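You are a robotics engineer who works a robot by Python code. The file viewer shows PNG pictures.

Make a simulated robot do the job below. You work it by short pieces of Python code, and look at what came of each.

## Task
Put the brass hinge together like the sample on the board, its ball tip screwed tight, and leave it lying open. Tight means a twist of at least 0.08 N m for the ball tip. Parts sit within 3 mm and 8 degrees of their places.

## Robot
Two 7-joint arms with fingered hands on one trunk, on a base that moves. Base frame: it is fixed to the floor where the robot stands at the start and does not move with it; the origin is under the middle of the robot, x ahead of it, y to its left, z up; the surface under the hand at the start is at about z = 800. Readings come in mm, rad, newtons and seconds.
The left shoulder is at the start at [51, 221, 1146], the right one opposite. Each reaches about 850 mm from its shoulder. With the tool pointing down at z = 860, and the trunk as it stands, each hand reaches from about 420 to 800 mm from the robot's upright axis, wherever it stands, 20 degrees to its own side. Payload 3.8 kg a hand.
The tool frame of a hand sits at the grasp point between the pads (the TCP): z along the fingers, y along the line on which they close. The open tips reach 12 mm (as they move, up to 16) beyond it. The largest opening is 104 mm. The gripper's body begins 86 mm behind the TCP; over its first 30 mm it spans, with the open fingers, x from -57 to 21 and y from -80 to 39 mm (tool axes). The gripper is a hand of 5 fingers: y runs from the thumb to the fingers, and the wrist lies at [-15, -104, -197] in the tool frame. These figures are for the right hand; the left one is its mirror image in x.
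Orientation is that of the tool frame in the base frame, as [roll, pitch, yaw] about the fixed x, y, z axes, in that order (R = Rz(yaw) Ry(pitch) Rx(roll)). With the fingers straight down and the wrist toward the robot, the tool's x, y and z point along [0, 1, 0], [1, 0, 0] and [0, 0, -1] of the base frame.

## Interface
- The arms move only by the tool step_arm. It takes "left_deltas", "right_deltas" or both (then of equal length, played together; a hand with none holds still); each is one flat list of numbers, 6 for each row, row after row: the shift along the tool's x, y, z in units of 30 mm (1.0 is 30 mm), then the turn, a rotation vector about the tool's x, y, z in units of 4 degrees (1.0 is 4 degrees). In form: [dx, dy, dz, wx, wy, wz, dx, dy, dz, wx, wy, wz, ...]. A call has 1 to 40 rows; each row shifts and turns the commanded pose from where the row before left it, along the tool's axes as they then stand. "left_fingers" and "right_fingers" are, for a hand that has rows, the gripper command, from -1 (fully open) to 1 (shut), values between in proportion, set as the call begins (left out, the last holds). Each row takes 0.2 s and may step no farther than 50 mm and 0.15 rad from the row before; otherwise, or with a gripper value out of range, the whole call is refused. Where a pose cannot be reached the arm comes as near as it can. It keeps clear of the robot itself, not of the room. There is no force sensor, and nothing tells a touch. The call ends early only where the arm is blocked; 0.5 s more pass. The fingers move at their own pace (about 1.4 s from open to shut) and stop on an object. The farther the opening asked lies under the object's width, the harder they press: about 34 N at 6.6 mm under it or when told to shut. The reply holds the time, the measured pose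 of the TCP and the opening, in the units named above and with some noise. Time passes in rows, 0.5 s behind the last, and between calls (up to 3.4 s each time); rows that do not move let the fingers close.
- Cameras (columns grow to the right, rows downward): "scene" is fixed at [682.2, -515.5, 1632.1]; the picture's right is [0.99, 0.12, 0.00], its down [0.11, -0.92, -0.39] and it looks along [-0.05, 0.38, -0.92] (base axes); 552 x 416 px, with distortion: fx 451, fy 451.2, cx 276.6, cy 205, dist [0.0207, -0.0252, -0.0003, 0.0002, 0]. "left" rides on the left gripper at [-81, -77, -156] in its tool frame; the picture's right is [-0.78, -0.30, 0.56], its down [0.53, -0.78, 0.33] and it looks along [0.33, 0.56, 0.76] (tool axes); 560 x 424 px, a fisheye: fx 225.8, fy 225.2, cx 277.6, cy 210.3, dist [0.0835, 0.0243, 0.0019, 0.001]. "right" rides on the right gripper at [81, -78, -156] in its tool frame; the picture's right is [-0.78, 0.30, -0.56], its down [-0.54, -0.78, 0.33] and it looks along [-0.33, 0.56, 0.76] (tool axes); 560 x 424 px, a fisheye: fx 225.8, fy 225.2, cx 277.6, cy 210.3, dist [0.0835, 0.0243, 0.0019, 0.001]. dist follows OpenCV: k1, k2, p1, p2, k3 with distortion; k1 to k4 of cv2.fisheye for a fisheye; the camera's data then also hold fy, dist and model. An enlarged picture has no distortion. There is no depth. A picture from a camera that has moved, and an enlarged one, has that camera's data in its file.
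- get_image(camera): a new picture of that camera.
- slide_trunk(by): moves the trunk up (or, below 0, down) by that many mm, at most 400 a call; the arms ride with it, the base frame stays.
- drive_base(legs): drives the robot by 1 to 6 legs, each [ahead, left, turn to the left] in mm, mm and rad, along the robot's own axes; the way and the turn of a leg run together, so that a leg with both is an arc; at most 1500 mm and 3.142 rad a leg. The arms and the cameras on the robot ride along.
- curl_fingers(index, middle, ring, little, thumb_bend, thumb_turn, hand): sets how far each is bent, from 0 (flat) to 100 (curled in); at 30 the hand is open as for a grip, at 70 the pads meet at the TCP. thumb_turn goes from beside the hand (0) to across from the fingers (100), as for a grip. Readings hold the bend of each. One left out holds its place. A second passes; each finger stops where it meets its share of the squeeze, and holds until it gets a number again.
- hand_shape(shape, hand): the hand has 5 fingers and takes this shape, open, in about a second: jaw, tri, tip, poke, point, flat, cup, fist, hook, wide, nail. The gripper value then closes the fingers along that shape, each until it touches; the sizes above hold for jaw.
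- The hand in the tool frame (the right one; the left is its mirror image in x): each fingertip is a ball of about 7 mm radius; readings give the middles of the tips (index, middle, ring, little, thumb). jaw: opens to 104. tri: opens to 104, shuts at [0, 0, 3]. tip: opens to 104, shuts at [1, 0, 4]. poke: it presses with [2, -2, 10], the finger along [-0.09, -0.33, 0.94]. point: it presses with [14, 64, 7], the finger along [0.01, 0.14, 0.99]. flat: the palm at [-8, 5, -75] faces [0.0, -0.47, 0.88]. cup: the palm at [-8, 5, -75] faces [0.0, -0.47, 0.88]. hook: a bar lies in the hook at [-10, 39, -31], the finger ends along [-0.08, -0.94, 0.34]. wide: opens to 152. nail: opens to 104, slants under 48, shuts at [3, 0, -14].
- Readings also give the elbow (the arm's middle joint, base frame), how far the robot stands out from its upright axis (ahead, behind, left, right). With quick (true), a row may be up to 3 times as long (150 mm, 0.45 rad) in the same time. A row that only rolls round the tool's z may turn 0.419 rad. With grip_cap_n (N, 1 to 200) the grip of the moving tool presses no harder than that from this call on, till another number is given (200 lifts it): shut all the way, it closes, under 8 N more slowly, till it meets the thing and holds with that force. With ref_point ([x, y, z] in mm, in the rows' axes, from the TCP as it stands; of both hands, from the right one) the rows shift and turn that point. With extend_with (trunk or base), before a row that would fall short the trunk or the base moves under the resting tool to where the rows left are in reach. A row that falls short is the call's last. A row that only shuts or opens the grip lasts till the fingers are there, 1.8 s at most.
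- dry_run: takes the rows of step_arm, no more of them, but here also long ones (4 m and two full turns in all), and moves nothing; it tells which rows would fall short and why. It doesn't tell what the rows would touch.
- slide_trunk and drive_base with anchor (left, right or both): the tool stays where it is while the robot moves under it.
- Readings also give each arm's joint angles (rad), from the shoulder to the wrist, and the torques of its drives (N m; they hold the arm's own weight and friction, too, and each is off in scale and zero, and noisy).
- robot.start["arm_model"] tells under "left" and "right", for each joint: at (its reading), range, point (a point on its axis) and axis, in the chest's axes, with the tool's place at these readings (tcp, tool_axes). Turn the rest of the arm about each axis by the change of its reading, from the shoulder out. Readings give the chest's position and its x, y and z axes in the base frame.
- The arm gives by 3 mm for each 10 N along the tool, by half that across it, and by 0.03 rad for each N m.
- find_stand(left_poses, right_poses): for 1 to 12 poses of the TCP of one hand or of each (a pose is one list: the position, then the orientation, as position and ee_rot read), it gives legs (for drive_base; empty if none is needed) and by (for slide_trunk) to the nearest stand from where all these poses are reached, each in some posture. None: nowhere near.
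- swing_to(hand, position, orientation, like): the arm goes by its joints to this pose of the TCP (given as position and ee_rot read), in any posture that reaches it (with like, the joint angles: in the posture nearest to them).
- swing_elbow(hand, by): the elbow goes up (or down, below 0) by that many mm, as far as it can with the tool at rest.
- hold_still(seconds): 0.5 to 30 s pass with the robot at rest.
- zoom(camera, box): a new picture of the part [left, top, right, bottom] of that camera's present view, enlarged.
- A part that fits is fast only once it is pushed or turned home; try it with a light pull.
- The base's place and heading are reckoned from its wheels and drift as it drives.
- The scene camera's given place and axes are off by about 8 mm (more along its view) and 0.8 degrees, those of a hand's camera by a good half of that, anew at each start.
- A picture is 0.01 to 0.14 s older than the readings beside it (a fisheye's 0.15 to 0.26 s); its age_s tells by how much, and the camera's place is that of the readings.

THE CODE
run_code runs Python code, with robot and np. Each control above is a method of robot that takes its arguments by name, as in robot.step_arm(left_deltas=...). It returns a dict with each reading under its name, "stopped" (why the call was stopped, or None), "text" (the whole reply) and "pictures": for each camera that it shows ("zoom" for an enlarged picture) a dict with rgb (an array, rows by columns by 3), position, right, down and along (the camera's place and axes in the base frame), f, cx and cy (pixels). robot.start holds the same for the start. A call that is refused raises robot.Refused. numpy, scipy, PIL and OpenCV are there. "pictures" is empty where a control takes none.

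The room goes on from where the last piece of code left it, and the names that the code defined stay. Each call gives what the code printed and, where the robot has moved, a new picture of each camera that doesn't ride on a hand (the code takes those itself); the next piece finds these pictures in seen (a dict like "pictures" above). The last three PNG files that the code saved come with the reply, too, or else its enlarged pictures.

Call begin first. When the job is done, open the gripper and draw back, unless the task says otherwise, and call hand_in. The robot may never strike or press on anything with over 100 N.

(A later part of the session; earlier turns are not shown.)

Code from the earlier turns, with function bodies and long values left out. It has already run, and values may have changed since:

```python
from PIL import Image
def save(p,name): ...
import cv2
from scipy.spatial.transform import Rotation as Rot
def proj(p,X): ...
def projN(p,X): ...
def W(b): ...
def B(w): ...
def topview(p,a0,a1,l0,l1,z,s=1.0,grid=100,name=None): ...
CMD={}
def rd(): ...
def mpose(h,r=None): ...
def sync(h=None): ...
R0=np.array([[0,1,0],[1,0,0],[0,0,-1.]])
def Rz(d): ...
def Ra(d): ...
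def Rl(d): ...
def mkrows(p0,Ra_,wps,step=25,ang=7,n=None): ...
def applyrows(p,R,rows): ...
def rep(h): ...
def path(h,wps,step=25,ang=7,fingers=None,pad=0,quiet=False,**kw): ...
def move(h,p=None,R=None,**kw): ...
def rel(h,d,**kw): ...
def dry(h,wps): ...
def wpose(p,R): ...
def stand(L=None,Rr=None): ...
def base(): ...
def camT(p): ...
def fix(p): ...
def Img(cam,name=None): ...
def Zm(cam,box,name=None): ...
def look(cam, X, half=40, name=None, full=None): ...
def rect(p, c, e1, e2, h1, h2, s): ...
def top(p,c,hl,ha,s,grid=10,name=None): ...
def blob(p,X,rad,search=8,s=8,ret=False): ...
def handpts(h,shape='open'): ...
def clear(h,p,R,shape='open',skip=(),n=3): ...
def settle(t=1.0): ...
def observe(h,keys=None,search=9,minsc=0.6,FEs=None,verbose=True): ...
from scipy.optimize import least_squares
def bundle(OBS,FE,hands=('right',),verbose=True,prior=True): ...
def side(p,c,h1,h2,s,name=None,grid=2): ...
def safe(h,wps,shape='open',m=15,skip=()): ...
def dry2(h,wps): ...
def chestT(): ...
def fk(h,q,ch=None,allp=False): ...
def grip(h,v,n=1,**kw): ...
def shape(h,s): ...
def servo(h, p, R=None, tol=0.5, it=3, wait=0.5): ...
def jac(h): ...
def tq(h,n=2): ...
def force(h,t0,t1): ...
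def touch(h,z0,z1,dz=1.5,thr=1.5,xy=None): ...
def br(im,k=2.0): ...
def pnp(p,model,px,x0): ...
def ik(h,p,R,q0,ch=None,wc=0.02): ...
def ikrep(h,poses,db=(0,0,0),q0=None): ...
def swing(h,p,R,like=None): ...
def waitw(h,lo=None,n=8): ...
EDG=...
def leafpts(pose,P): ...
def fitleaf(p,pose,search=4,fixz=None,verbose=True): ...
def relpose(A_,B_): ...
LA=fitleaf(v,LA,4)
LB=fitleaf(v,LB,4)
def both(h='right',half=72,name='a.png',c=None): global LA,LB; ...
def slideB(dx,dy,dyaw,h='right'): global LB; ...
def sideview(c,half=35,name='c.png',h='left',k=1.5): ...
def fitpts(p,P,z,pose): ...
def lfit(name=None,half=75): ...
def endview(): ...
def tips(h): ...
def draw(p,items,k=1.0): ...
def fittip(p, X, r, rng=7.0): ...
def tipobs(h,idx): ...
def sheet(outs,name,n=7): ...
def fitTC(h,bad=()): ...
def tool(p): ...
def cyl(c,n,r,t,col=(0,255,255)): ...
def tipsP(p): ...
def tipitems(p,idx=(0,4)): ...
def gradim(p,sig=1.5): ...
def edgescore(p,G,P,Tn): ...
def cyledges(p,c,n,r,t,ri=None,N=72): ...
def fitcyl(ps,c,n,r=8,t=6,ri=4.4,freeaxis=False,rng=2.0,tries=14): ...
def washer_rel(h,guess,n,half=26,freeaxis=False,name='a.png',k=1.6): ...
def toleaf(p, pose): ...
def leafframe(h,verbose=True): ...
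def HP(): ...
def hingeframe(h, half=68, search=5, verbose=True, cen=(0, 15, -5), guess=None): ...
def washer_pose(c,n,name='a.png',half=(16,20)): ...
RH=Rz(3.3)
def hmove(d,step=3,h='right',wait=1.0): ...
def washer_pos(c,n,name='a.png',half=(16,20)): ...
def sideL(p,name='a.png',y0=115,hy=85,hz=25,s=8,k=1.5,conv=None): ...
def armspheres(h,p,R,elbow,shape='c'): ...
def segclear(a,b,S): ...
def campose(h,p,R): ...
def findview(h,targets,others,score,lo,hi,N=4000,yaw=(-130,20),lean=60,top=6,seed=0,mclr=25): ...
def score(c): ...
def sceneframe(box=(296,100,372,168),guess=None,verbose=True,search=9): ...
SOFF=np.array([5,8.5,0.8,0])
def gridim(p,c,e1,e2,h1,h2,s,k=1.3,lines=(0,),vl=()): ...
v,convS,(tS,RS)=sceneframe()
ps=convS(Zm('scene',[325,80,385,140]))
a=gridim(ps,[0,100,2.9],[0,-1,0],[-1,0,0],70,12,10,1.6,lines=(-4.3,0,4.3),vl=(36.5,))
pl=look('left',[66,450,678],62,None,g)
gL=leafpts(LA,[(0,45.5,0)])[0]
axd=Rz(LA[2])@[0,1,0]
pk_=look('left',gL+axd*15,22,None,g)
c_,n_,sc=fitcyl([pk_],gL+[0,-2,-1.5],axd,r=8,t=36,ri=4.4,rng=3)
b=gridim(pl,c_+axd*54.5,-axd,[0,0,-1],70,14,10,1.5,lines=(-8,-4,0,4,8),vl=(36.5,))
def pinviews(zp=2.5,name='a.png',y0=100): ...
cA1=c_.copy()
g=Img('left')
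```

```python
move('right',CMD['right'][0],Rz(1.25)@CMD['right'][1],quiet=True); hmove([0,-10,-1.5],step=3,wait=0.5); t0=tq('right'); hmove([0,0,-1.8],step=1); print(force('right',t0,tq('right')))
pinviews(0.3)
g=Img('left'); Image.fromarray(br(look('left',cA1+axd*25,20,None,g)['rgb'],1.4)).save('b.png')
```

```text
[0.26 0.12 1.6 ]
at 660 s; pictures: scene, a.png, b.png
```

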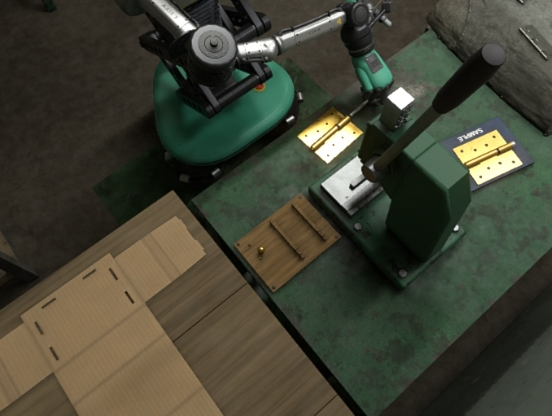

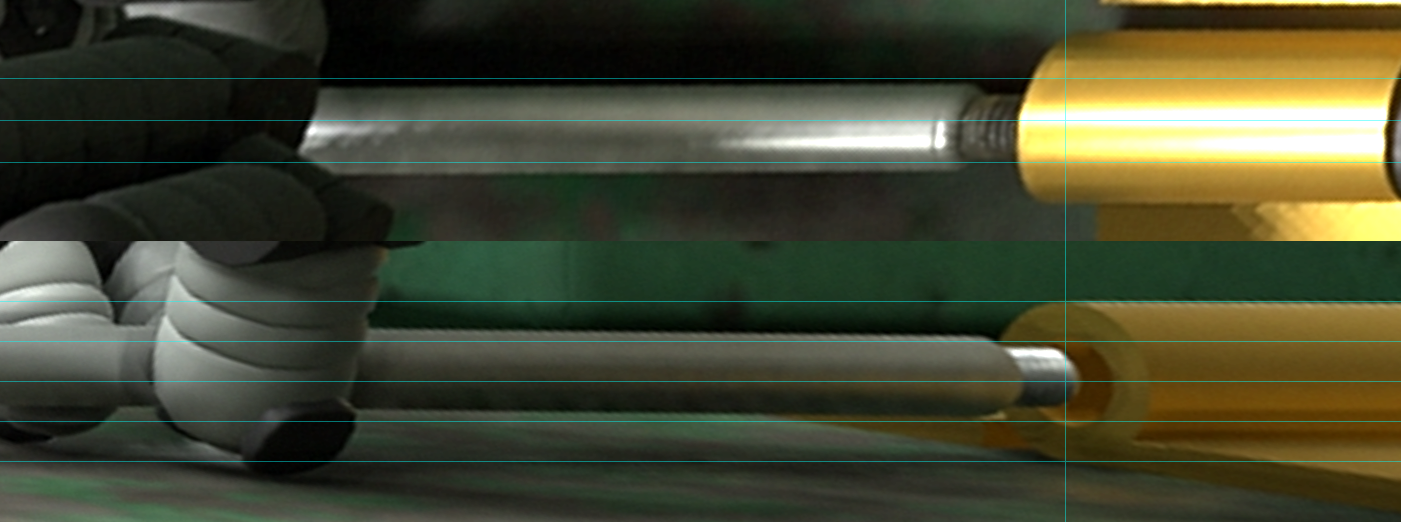

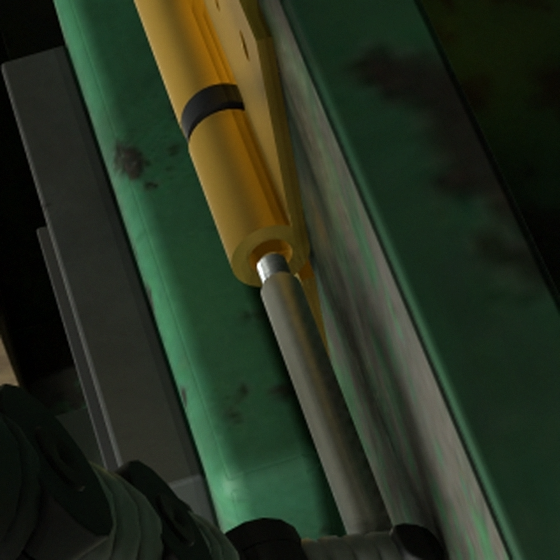

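```python
hmove([1.15,0,0.1],step=1,wait=0.5)
pinviews(0.3,'b.png')
hmove([0,-6,0],step=1.5,wait=0.5); print(force('right',t0,tq('right')))
hmove([0,-12,0],step=1.5,wait=0.5); print(force('right',t0,tq('right')))
pinviews(0.3,y0=85)
v,_,_=sceneframe()
```

```text
[-0.12  0.89  2.14]
[0.73 1.52 2.29]
scene holes 7 max px 2.71 origin [ 87.15 331.26 695.44] yaw 5.19 tilt [-3.93 -0.69]
at 672 s; pictures: scene, b.png, a.png
```

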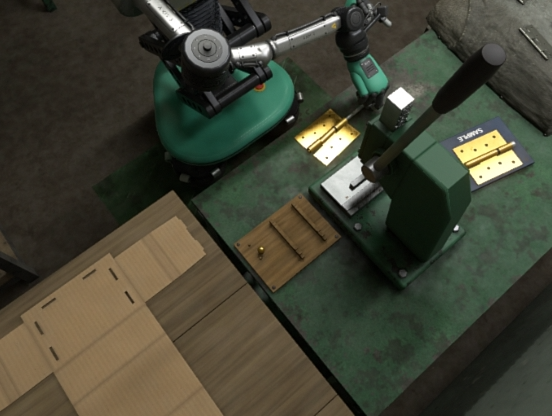

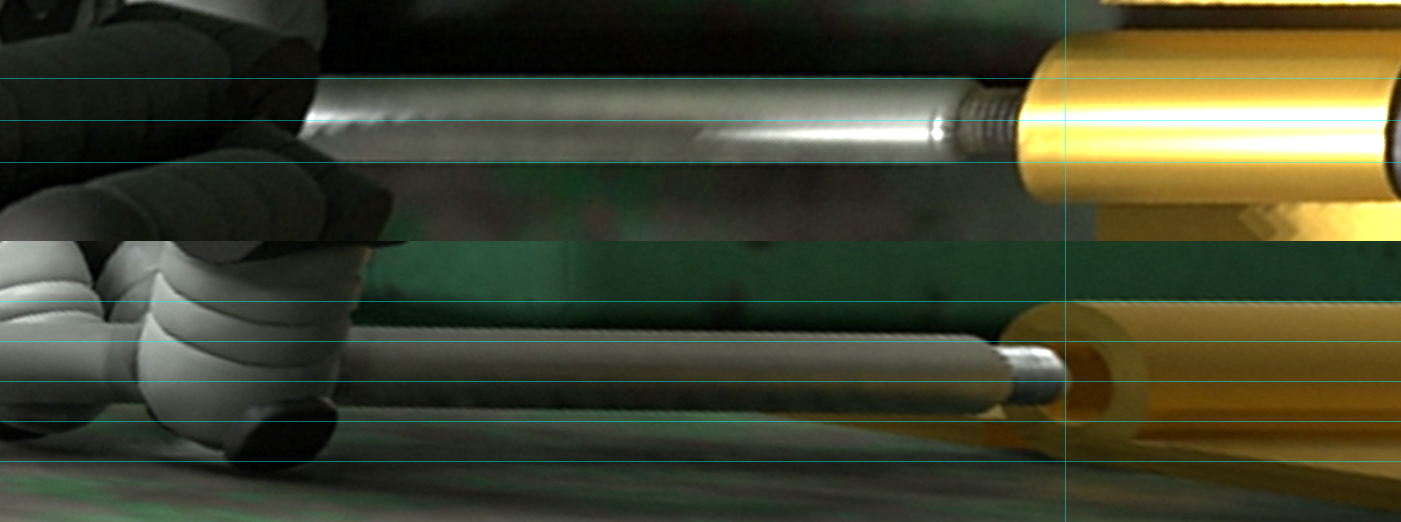

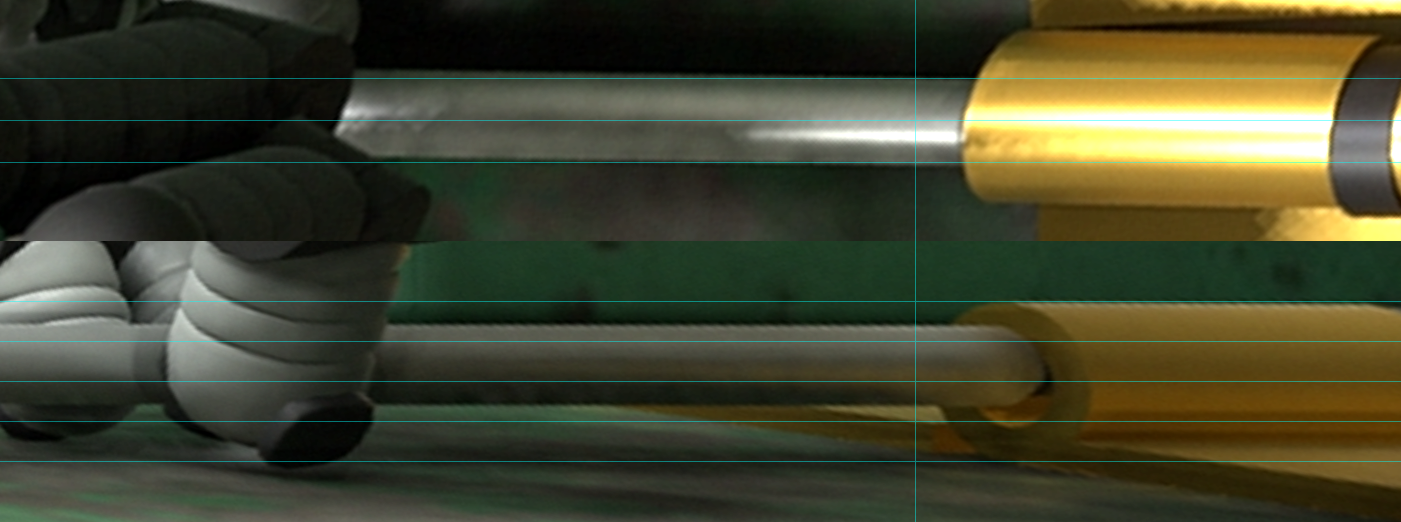

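```python
def scenefit(box=(290,100,372,172)):
    global LA,LB
    v=Zm('scene',box); z=659.27
    a=fitleaf(v,[*(LA[:3]+SO2),z],6,fixz=z,verbose=False); b=fitleaf(v,[*(LB[:3]+SO2),z],6,fixz=z,verbose=False)
    LA[:3]=a[:3]-SO2; LB[:3]=b[:3]-SO2; print('scene: A',LA,'rel',relpose(LA,LB)); return v
SO2=np.array([74.56-72.77,354.31-340.52,4.0-3.18])
LA[:2]+=(RH@[0,-9.5,0])[:2]; LB[:2]+=(RH@[0,-9.5,0])[:2]
v=scenefit(); save(v,'c.png')
Rm=Rz(3.2); hmove([0,2,0],step=1,wait=0.3)
move('right',CMD['right'][0],Rm@Ra(1.1)@Rm.T@CMD['right'][1],quiet=True); settle(1); print(force('right',t0,tq('right')))
pinviews(0.3,y0=85)
```

```text
scene: A [ 72.56 330.94   2.17 668.08] rel [1.09 0.82 3.36]
Traceback (most recent call last):
  File "code129", line 10, in <module>
    Rm=Rz(3.2); hmove([0,2,0],step=1,wait=0.3)
                ~~~~~^^^^^^^^^^^^^^^^^^^^^^^^^
  File "code109", line 4, in hmove
    rel(h,RH@np.array(d,float),step=step,quiet=True); settle(wait)
                                                      ~~~~~~^^^^^^
  File "code13", line 6, in settle
    ST['r']=robot.hold_still(seconds=t)
            ~~~~~~~~~~~~~~~~^^^^^^^^^^^
Refused: 0.3 is not a number from 0.5 to 30
at 675 s; pictures: scene, c.png
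```

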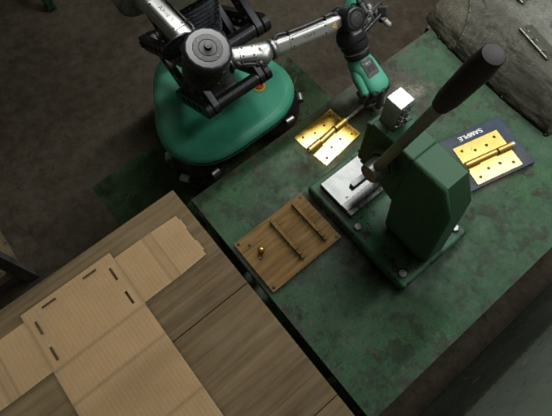

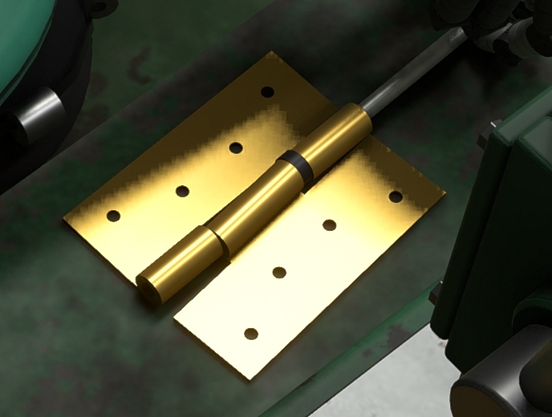

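```python
Rm=Rz(3.2)
move('right',CMD['right'][0],Rm@Ra(1.1)@Rm.T@CMD['right'][1],quiet=True); settle(1); print(force('right',t0,tq('right')))
pinviews(0.3,y0=85)
```

```text
[-0.09  0.16  1.47]
at 681 s; pictures: scene, a.png
```

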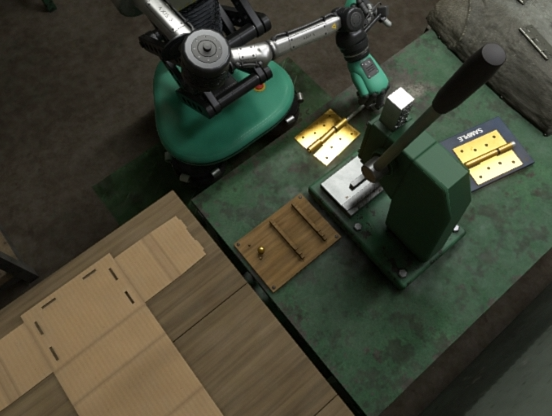

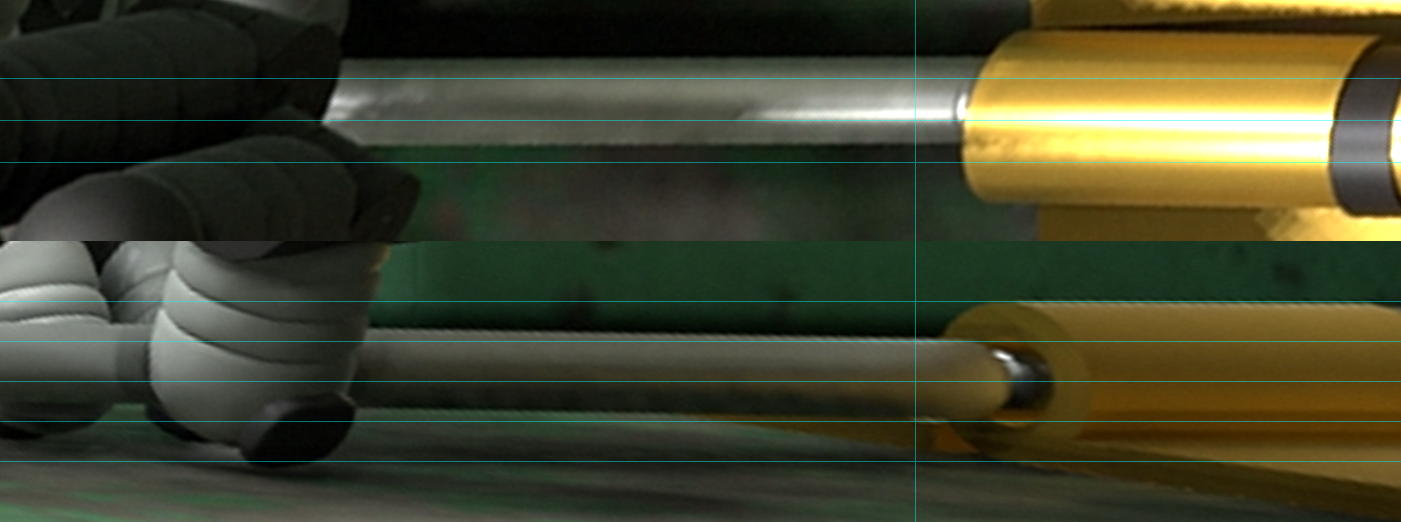

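```python
hmove([-1.3,0,0],step=1,wait=0.5)
pinviews(0.3,'b.png',y0=85)
hmove([0,-6,0],step=1,wait=0.5); print(force('right',t0,tq('right')))
pinviews(0.3,y0=85); v=scenefit()
```

```text
[-0.    0.17  1.78]
scene: A [ 72.56 330.95   2.17 668.08] rel [1.06 0.83 3.41]
at 689 s; pictures: scene, b.png, a.png
```

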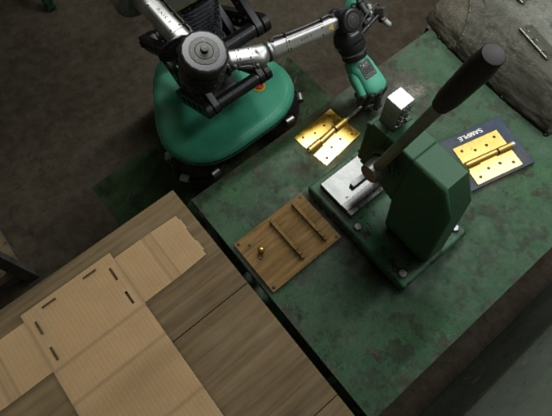

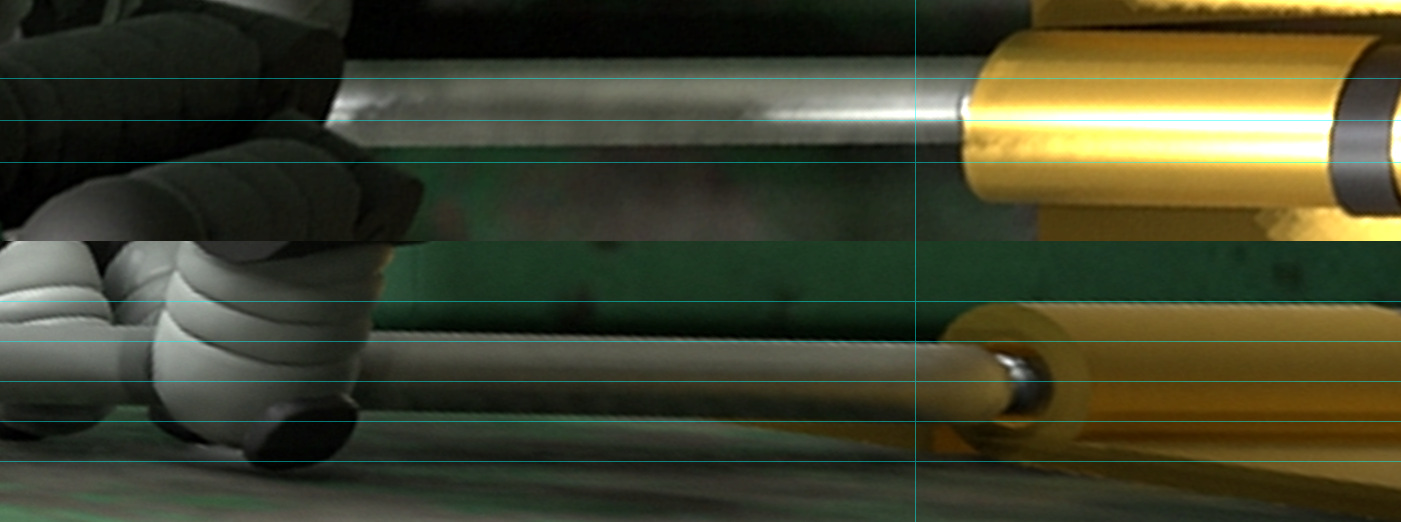

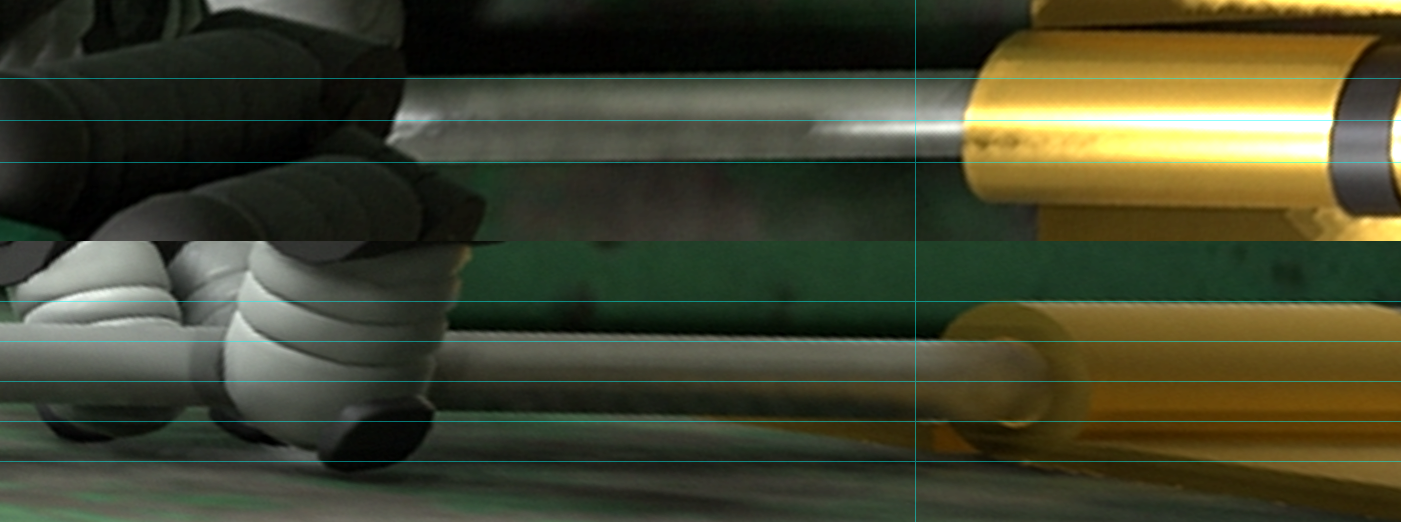

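```python
A0=LA.copy()
for i in range(4):
    hmove([0.05,-5,0],step=1.25,wait=0.5); print(force('right',t0,tq('right',1))); v=scenefit()
    if np.linalg.norm(LA[:2]-A0[:2])>1.2: break
pinviews(0.3,y0=65); save(v,'c.png')
```

```text
[-0.21  0.3   1.71]
scene: A [ 72.55 330.95   2.16 668.08] rel [1.08 0.8  3.42]
[0.68 0.44 1.32]
scene: A [ 72.52 330.95   2.16 668.08] rel [1.11 0.79 3.42]
[-0.18  1.26  3.25]
scene: A [ 72.52 330.86   2.02 668.08] rel [1.12 0.89 3.55]
[0.06 0.3  1.39]
scene: A [ 72.42 331.16   2.52 668.08] rel [1.21 0.58 3.05]
at 702 s; pictures: scene, a.png, c.png
```

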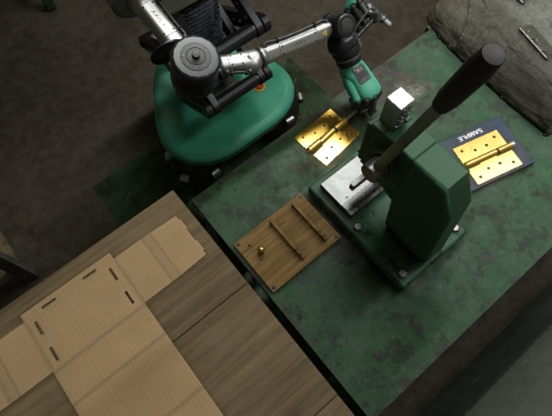

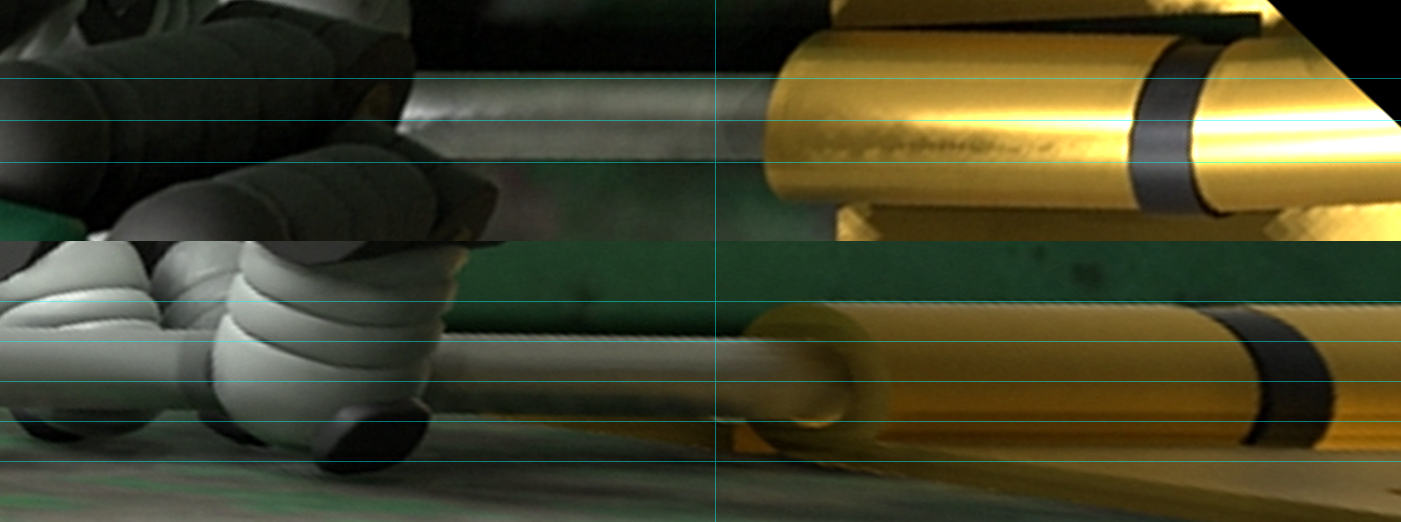

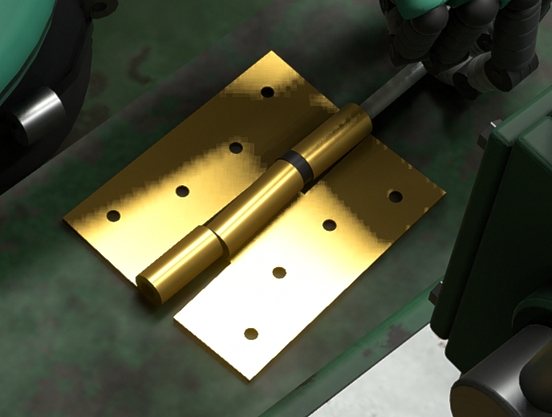

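```python
A0=LA.copy(); depth=31
for i in range(9):
    hmove([0.05,-3,0],step=1.0,wait=0.5); depth+=3; print(depth,force('right',t0,tq('right',1))); v=scenefit()
    if np.linalg.norm(LA[:2]-A0[:2])>1.0: break
pinviews(0.3,y0=55); save(v,'c.png')
```

```text
34 [-0.02  1.38  3.29]
scene: A [ 72.45 331.2    2.28 668.08] rel [1.17 0.56 3.29]
37 [-0.15 -0.17  3.2 ]
scene: A [ 72.48 331.1    2.25 668.08] rel [1.15 0.81 3.27]
40 [-0.44  0.59  1.85]
scene: A [ 72.52 331.     2.11 668.08] rel [1.11 0.76 3.46]
43 [-0.45 -0.79  3.43]
scene: A [ 72.63 330.63   1.63 668.08] rel [0.99 1.12 3.97]
46 [-0.48  2.06  1.44]
scene: A [ 72.94 330.05   1.75 668.08] rel [0.99 0.36 3.9 ]
at 717 s; pictures: scene, a.png, c.png
```

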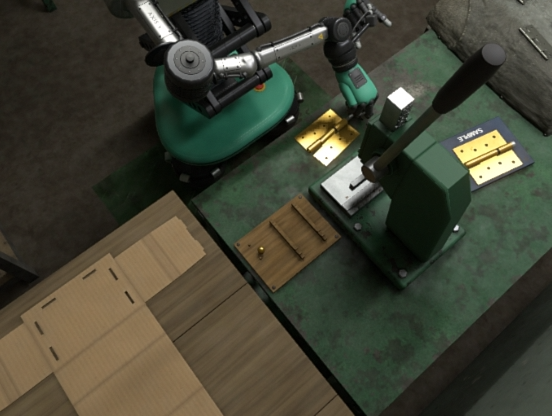

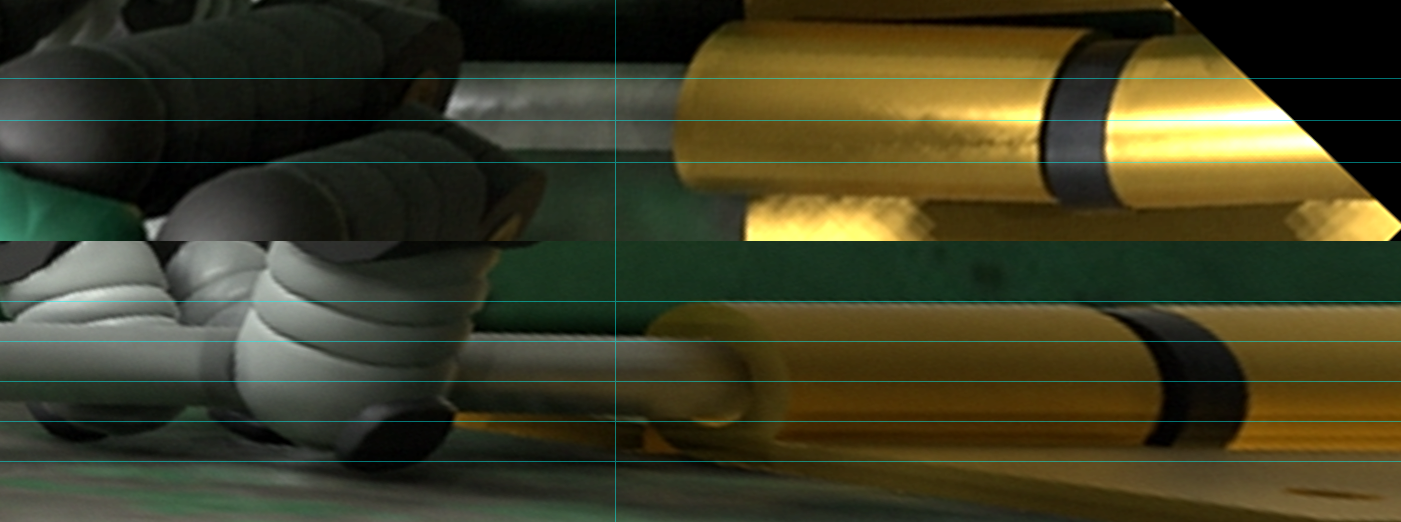

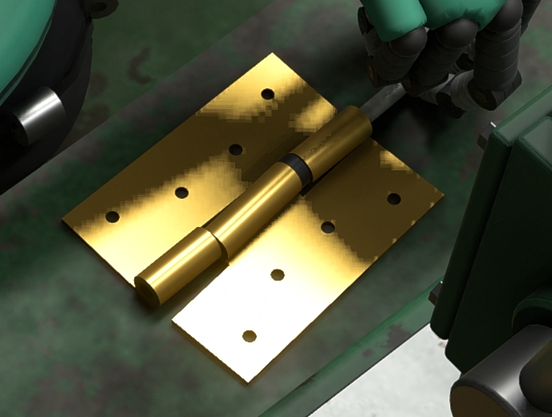

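```python
hmove([0,1.5,0.3],step=1,wait=0.5)
grip('right',0.55); waitw('right',lo=19)
hmove([0,0,30],step=5)
v=scenefit(); pinviews(0.0,y0=85)
wp=[([72,440,735],Rz(2)@R0),([85,275,730],Rz(2)@R0)]; safe('right',wp,shape='c'); path('right',wp); shape('right','tip'); grip('right',0.42); waitw('right')
v=both(half=80,name='b.png')
```

```text
grip 0.55 w 24.9 bend [60.0, 62.0, 96.0, 97.0, 61.0, 100.0] tips [[9.2, 20.0, 4.0], [-9.6, 17.7, 4.2], [-25.2, -6.7, -57.1], [-37.8, -8.4, -63.1], [-0.6, -18.4, 3.4]]
width 24.0 [[9.0, 19.3, 3.6], [-9.6, 17.7, 4.2], [-24.7, -7.5, -55.1], [-36.2, -8.6, -61.8], [-0.8, -19.4, 3.5]]
scene: A [ 72.99 330.     1.86 668.08] rel [0.98 0.44 3.7 ]
clearance (37, 'i', 'bench', [70.0, 438.0, 716.0])
right pos [ 87.45 274.43 732.6 ] err [ 2.45 -0.57  2.6 ] rot err deg [-0.06 -0.04  0.14] w 24.0 elbow [-154.  -43.  956.] q [ 1.7   0.69 -1.56  1.92  0.76 -1.3   1.3 ]
tip None w 96.6 [31.0, 90.0, 95.0, 96.0, 34.0, 97.0] [[0.9, 56.0, 2.7], [-9.4, -3.6, -42.4], [-24.7, -7.5, -55.1], [-36.2, -8.6, -61.8], [0.2, -58.5, 1.3]]
grip 0.42 w 29.1 bend [59.0, 93.0, 95.0, 97.0, 58.0, 100.0] tips [[-0.2, 20.2, 3.7], [-8.8, -3.8, -46.9], [-24.6, -6.8, -56.0], [-36.2, -8.6, -61.8], [0.2, -21.1, 1.7]]
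width 28.0 [[-0.1, 22.2, 3.1], [-8.9, -3.1, -46.8], [-25.1, -7.4, -54.8], [-36.2, -8.6, -61.8], [0.1, -22.6, 2.9]]
leaf [ 74.07 330.2    1.92 668.54] n 4 res px 0.11
leaf [ 75.21 330.41 185.66 668.54] n 4 res px 0.3
rel [1.15 0.17 3.74]
at 734 s; pictures: scene, a.png, b.png
```

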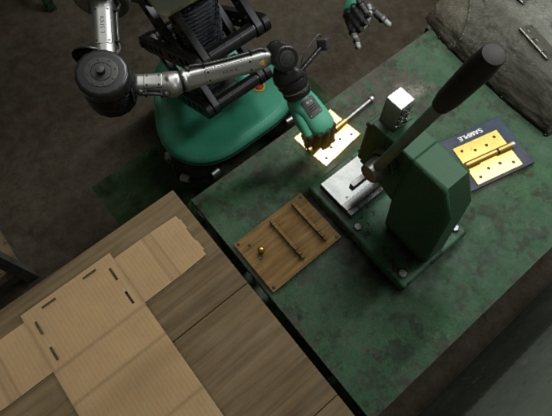

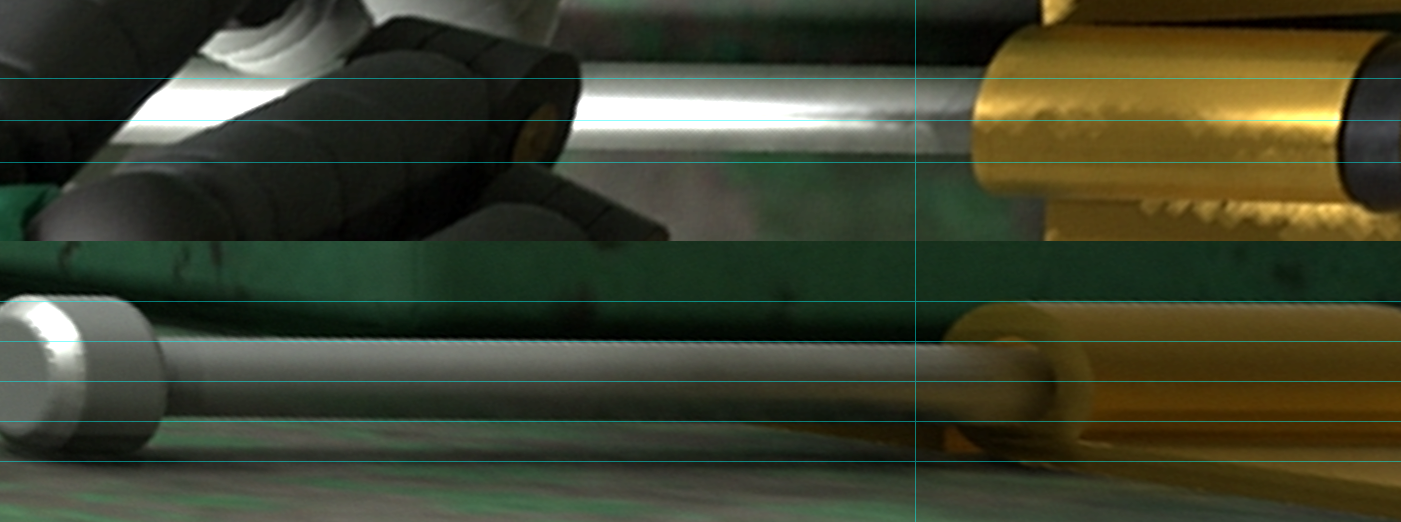

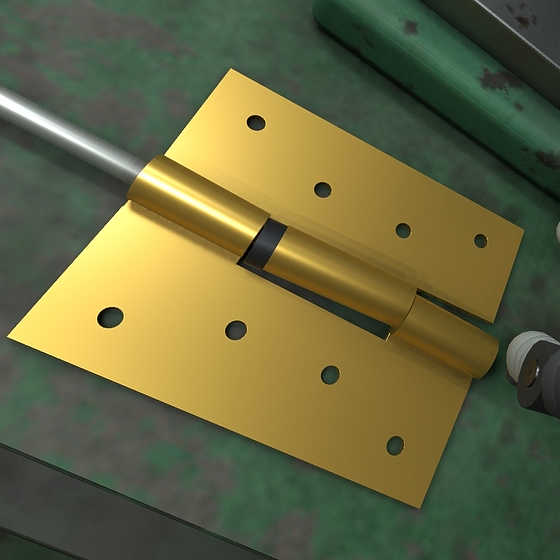

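```python
import inspect
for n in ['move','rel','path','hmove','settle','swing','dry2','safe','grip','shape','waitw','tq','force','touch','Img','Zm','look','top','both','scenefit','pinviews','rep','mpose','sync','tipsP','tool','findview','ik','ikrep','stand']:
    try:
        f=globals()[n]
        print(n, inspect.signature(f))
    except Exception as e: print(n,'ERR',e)
rep()
```

```text
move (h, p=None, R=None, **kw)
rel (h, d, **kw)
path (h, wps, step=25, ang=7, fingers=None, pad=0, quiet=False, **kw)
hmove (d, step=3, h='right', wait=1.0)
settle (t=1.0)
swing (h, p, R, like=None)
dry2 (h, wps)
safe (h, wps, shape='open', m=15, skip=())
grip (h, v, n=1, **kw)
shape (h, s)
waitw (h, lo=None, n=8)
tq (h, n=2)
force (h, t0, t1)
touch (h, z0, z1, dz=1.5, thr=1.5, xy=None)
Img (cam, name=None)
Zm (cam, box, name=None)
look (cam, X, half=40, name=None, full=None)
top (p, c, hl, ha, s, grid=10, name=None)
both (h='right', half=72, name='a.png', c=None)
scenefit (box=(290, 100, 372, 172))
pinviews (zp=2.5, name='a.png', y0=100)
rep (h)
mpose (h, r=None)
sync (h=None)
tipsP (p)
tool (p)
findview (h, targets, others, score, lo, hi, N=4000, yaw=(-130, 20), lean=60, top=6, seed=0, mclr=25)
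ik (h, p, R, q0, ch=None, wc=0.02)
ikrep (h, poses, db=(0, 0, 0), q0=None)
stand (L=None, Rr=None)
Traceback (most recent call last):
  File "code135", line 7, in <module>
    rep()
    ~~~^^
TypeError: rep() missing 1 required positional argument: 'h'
at 734 s; pictures: none, as the robot has not moved
```

```python
rep('right'); rep('left')
print(CMD)
p1=Img('right','a.png'); p2=Img('left','b.png'); p3=Img('scene','c.png')
print(LA,LB)
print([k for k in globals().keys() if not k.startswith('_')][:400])
```

```text
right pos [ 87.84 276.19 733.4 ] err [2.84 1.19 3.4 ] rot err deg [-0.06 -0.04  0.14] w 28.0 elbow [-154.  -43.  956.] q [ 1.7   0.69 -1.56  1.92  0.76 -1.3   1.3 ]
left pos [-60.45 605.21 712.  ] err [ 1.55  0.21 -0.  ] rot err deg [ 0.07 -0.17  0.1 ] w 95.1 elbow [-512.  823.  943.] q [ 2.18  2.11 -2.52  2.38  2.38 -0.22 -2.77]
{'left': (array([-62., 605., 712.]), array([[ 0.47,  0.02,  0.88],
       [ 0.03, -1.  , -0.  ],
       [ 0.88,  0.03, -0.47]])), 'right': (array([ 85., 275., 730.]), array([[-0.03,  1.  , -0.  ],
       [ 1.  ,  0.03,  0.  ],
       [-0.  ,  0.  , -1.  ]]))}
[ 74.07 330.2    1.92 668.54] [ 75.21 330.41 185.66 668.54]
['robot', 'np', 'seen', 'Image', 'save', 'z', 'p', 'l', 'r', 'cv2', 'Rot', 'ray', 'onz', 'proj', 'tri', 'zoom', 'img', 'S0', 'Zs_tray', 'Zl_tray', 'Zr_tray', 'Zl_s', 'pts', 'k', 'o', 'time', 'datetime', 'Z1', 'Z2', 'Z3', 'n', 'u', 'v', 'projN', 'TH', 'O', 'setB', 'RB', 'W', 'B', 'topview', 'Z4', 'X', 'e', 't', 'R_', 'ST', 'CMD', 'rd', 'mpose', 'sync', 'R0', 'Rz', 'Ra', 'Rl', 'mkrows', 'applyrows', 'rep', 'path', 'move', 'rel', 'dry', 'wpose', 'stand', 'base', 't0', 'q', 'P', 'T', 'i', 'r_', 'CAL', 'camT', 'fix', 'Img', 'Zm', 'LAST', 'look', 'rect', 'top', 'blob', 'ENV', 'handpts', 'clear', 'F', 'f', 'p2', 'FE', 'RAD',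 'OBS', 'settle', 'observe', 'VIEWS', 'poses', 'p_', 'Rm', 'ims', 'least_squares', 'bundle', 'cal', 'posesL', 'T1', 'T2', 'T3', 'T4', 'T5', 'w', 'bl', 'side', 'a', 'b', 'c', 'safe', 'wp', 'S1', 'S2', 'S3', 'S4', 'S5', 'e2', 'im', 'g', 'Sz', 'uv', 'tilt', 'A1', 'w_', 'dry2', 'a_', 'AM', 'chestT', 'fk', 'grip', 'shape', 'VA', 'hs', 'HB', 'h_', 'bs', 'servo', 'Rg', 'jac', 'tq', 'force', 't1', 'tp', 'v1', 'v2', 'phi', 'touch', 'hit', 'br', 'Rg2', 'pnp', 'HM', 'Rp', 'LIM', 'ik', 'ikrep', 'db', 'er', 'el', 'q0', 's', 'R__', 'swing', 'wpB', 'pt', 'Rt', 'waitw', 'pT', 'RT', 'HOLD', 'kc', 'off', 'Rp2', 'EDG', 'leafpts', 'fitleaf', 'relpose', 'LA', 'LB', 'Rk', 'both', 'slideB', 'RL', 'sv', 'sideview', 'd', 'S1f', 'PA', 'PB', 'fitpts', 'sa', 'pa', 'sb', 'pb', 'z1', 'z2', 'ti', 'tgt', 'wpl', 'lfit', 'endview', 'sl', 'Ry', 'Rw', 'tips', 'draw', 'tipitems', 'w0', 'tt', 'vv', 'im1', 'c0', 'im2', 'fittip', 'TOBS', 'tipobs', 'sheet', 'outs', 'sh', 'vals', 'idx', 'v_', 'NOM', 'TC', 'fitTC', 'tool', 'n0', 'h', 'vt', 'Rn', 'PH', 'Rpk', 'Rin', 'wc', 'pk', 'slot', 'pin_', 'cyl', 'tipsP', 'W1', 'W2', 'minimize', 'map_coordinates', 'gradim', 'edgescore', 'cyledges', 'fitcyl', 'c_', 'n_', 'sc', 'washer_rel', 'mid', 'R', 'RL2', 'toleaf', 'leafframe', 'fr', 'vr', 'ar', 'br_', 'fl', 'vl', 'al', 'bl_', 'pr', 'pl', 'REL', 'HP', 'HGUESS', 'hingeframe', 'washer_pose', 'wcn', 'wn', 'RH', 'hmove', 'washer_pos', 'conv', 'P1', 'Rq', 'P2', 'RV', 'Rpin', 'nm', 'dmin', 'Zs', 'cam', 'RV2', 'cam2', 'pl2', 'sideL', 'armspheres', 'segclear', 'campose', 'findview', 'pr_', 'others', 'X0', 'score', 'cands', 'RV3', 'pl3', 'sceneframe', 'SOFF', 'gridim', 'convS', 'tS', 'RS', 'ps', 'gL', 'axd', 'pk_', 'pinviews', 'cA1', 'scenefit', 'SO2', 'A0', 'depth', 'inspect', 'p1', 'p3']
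at 736 s; pictures: a.png, b.png, c.png
```

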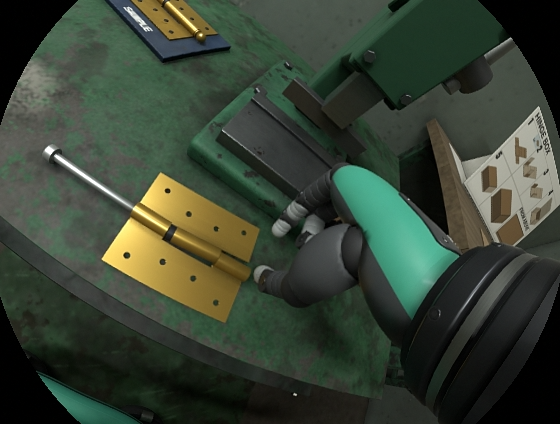

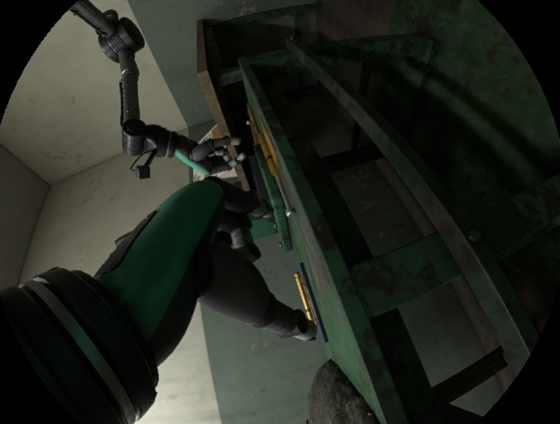

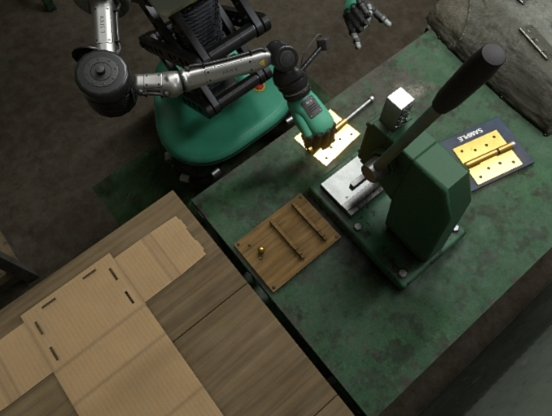

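```python
r=both('right',72,'a.png')
print(r)
print(LA,LB,relpose(LA,LB))
p=look('right',np.array([74,330,673.]),80,'b.png')
print(p.keys())
print(EDG)
```

```text
leaf [ 74.06 330.17   1.92 668.57] n 4 res px 0.16
leaf [ 75.2  330.38 185.66 668.57] n 4 res px 0.31
rel [1.14 0.17 3.75]
{'position': array([  8.48, 350.13, 888.76]), 'right': array([ 0.33, -0.77,  0.55]), 'down': array([-0.76, -0.56, -0.33]), 'along': array([ 0.57, -0.31, -0.77]), 'f': 686.9, 'cx': 598.4, 'cy': 173.7, 'age_s': 0.231, 'rgb': array([[[77, 95, 82],
        [79, 96, 84],
        [80, 96, 85],
        ...,
        [48, 52, 50],
        [52, 56, 53],
        [61, 63, 61]],

       [[76, 92, 80],
        [79, 94, 83],
        [77, 92, 82],
        ...,
        [55, 59, 57],
        [57, 61, 59],
        [60, 63, 62]],

       [[76, 91, 78],
        [78, 92, 81],
        [79, 93, 83],
        ...,
        [58, 62, 60],
        [59, 63, 62],
        [58, 62, 61]],

       ...,

       [[65, 70, 67],
        [64, 70, 66],
        [64, 70, 66],
        ...,
        [45, 73, 53],
        [46, 73, 53],
        [46, 73, 52]],

       [[65, 70, 66],
        [65, 71, 67],
        [62, 69, 65],
        ...,
        [46, 74, 54],
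        [45, 72, 52],
        [46, 72, 52]],

       [[65, 70, 66],
        [64, 70, 66],
        [64, 70, 67],
        ...,
        [45, 72, 52],
        [47, 73, 52],
        [46, 73, 52]]], shape=(560, 560, 3), dtype=uint8), 'cam': 'right', 'raw': {'position': array([695.6, 143.8, 890.3]), 'right': array([-0.3 , -0.78,  0.56]), 'down': array([-0.94,  0.12, -0.33]), 'along': array([ 0.19, -0.62, -0.76])}}
[ 74.06 330.17   1.92 668.57] [ 75.2  330.38 185.66 668.57] [1.14 0.17 3.75]
dict_keys(['position', 'right', 'down', 'along', 'f', 'cx', 'cy', 'age_s', 'rgb', 'cam', 'raw'])
{'A': [((-52.4, -62), (-52.4, 62)), ((-51, 63.5), (-12, 63.5)), ((-51, -63.5), (-12, -63.5)), ((-9, -25), (-9, 25))], 'B': [((-52.4, -62), (-52.4, 62)), ((-51, 63.5), (-11, 63.5)), ((-51, -63.5), (-11, -63.5)), ((-9, -62), (-9, -25)), ((-9, 30), (-9, 62))]}
at 739 s; pictures: a.png, b.png
```

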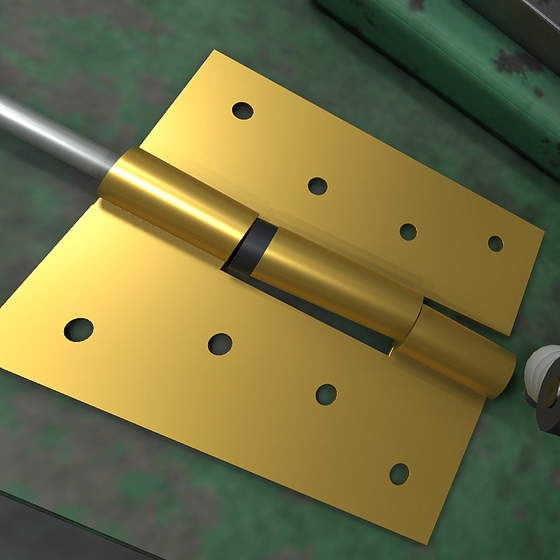

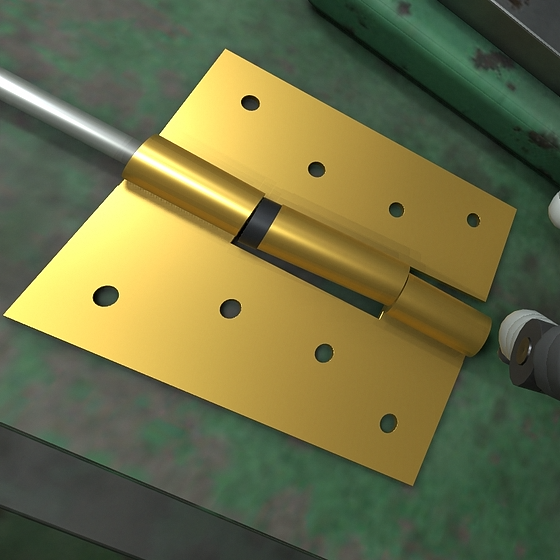

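```python
RH=Rz(2)@R0
move('right',np.array([73.5,301.5,702.]),RH,step=12)
settle(1.0)
def hrel(p,X):
    # bench point -> leaf A frame (x across, y along, z over axis)
    c,s=np.cos(np.radians(LA[2])),np.sin(np.radians(LA[2]))
    d=np.atleast_2d(X)-np.array([LA[0],LA[1],LA[3]+5])
    return np.c_[c*d[:,0]+s*d[:,1],-s*d[:,0]+c*d[:,1],d[:,2]]
p=both('right',72,'a.png')
print(tipsP(p)); print(hrel(p,tipsP(p)))
pp=Img('right','b.png')
```

```text
right pos [ 74.76 302.18 705.3 ] err [1.26 0.68 3.3 ] rot err deg [-0.17 -0.04  0.14] w 28.0 elbow [-145.  -23.  940.] q [ 1.64  0.61 -1.59  1.9   0.69 -1.32  1.37]
leaf [ 74.54 329.27   1.95 668.31] n 4 res px 0.12
leaf [ 75.73 329.44 185.74 668.31] n 3 res px 0.08
rel [1.19 0.13 3.79]
[[ 97.64 303.58 702.71]
 [ 72.64 293.86 752.59]
 [ 68.94 277.52 760.59]
 [ 68.15 266.38 767.59]
 [ 52.87 302.12 702.87]]
[[ 22.22 -26.46  29.39]
 [ -3.1  -35.32  79.27]
 [ -7.36 -51.53  87.27]
 [ -8.53 -62.63  94.28]
 [-22.58 -26.39  29.55]]
at 744 s; pictures: scene, a.png, b.png
```

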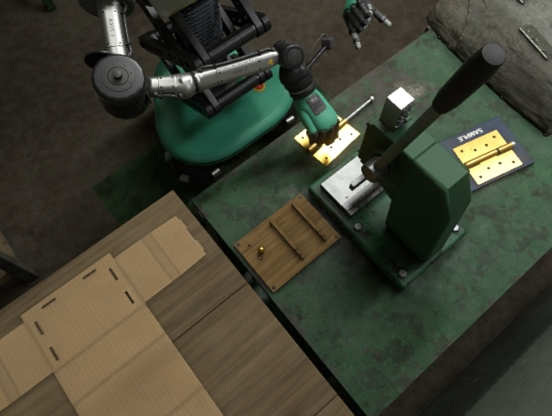

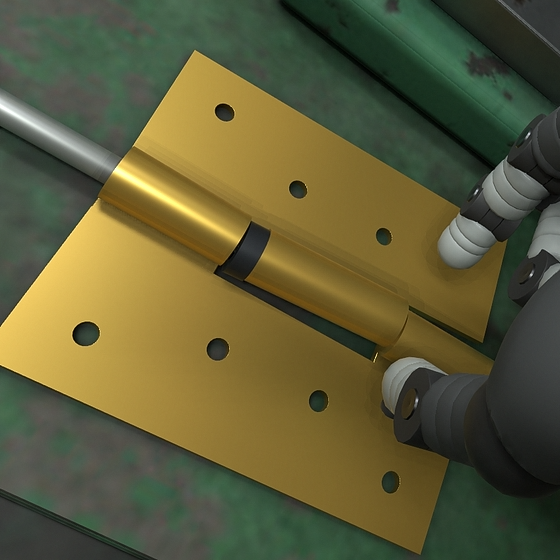

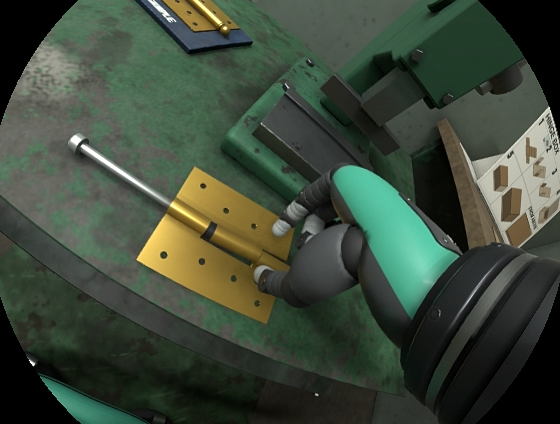

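```python
move('right',CMD['right'][0]+np.array([1.2,-1.0,-14.]),RH,step=8)
t0=tq('right')
move('right',CMD['right'][0]+np.array([0,0,-7.5]),RH,step=3)
settle(1.0)
t1=tq('right'); print('F',force('right',t0,t1))
p=both('right',72,'a.png')
print(hrel(p,tipsP(p))[[0,4]])
```

```text
right pos [ 77.33 299.66 691.6 ] err [ 2.63 -0.84  3.6 ] rot err deg [-0.06 -0.04  0.14] w 28.0 elbow [-148.  -21.  933.] q [ 1.62  0.61 -1.6   1.88  0.66 -1.29  1.37]
right pos [ 76.7  300.16 684.3 ] err [ 2.   -0.34  3.8 ] rot err deg [-0.06 -0.04  0.14] w 28.0 elbow [-143.  -22.  931.] q [ 1.63  0.61 -1.63  1.88  0.65 -1.27  1.39]
F [ 0.17 -0.02  0.26]
leaf [ 74.59 329.76   1.84 669.13] n 4 res px 0.19
leaf [ 75.7  329.92 185.66 669.13] n 3 res px 0.16
rel [1.12 0.12 3.82]
[[ 23.67 -28.94   7.26]
 [-21.13 -28.86   7.46]]
at 752 s; pictures: scene, a.png
```

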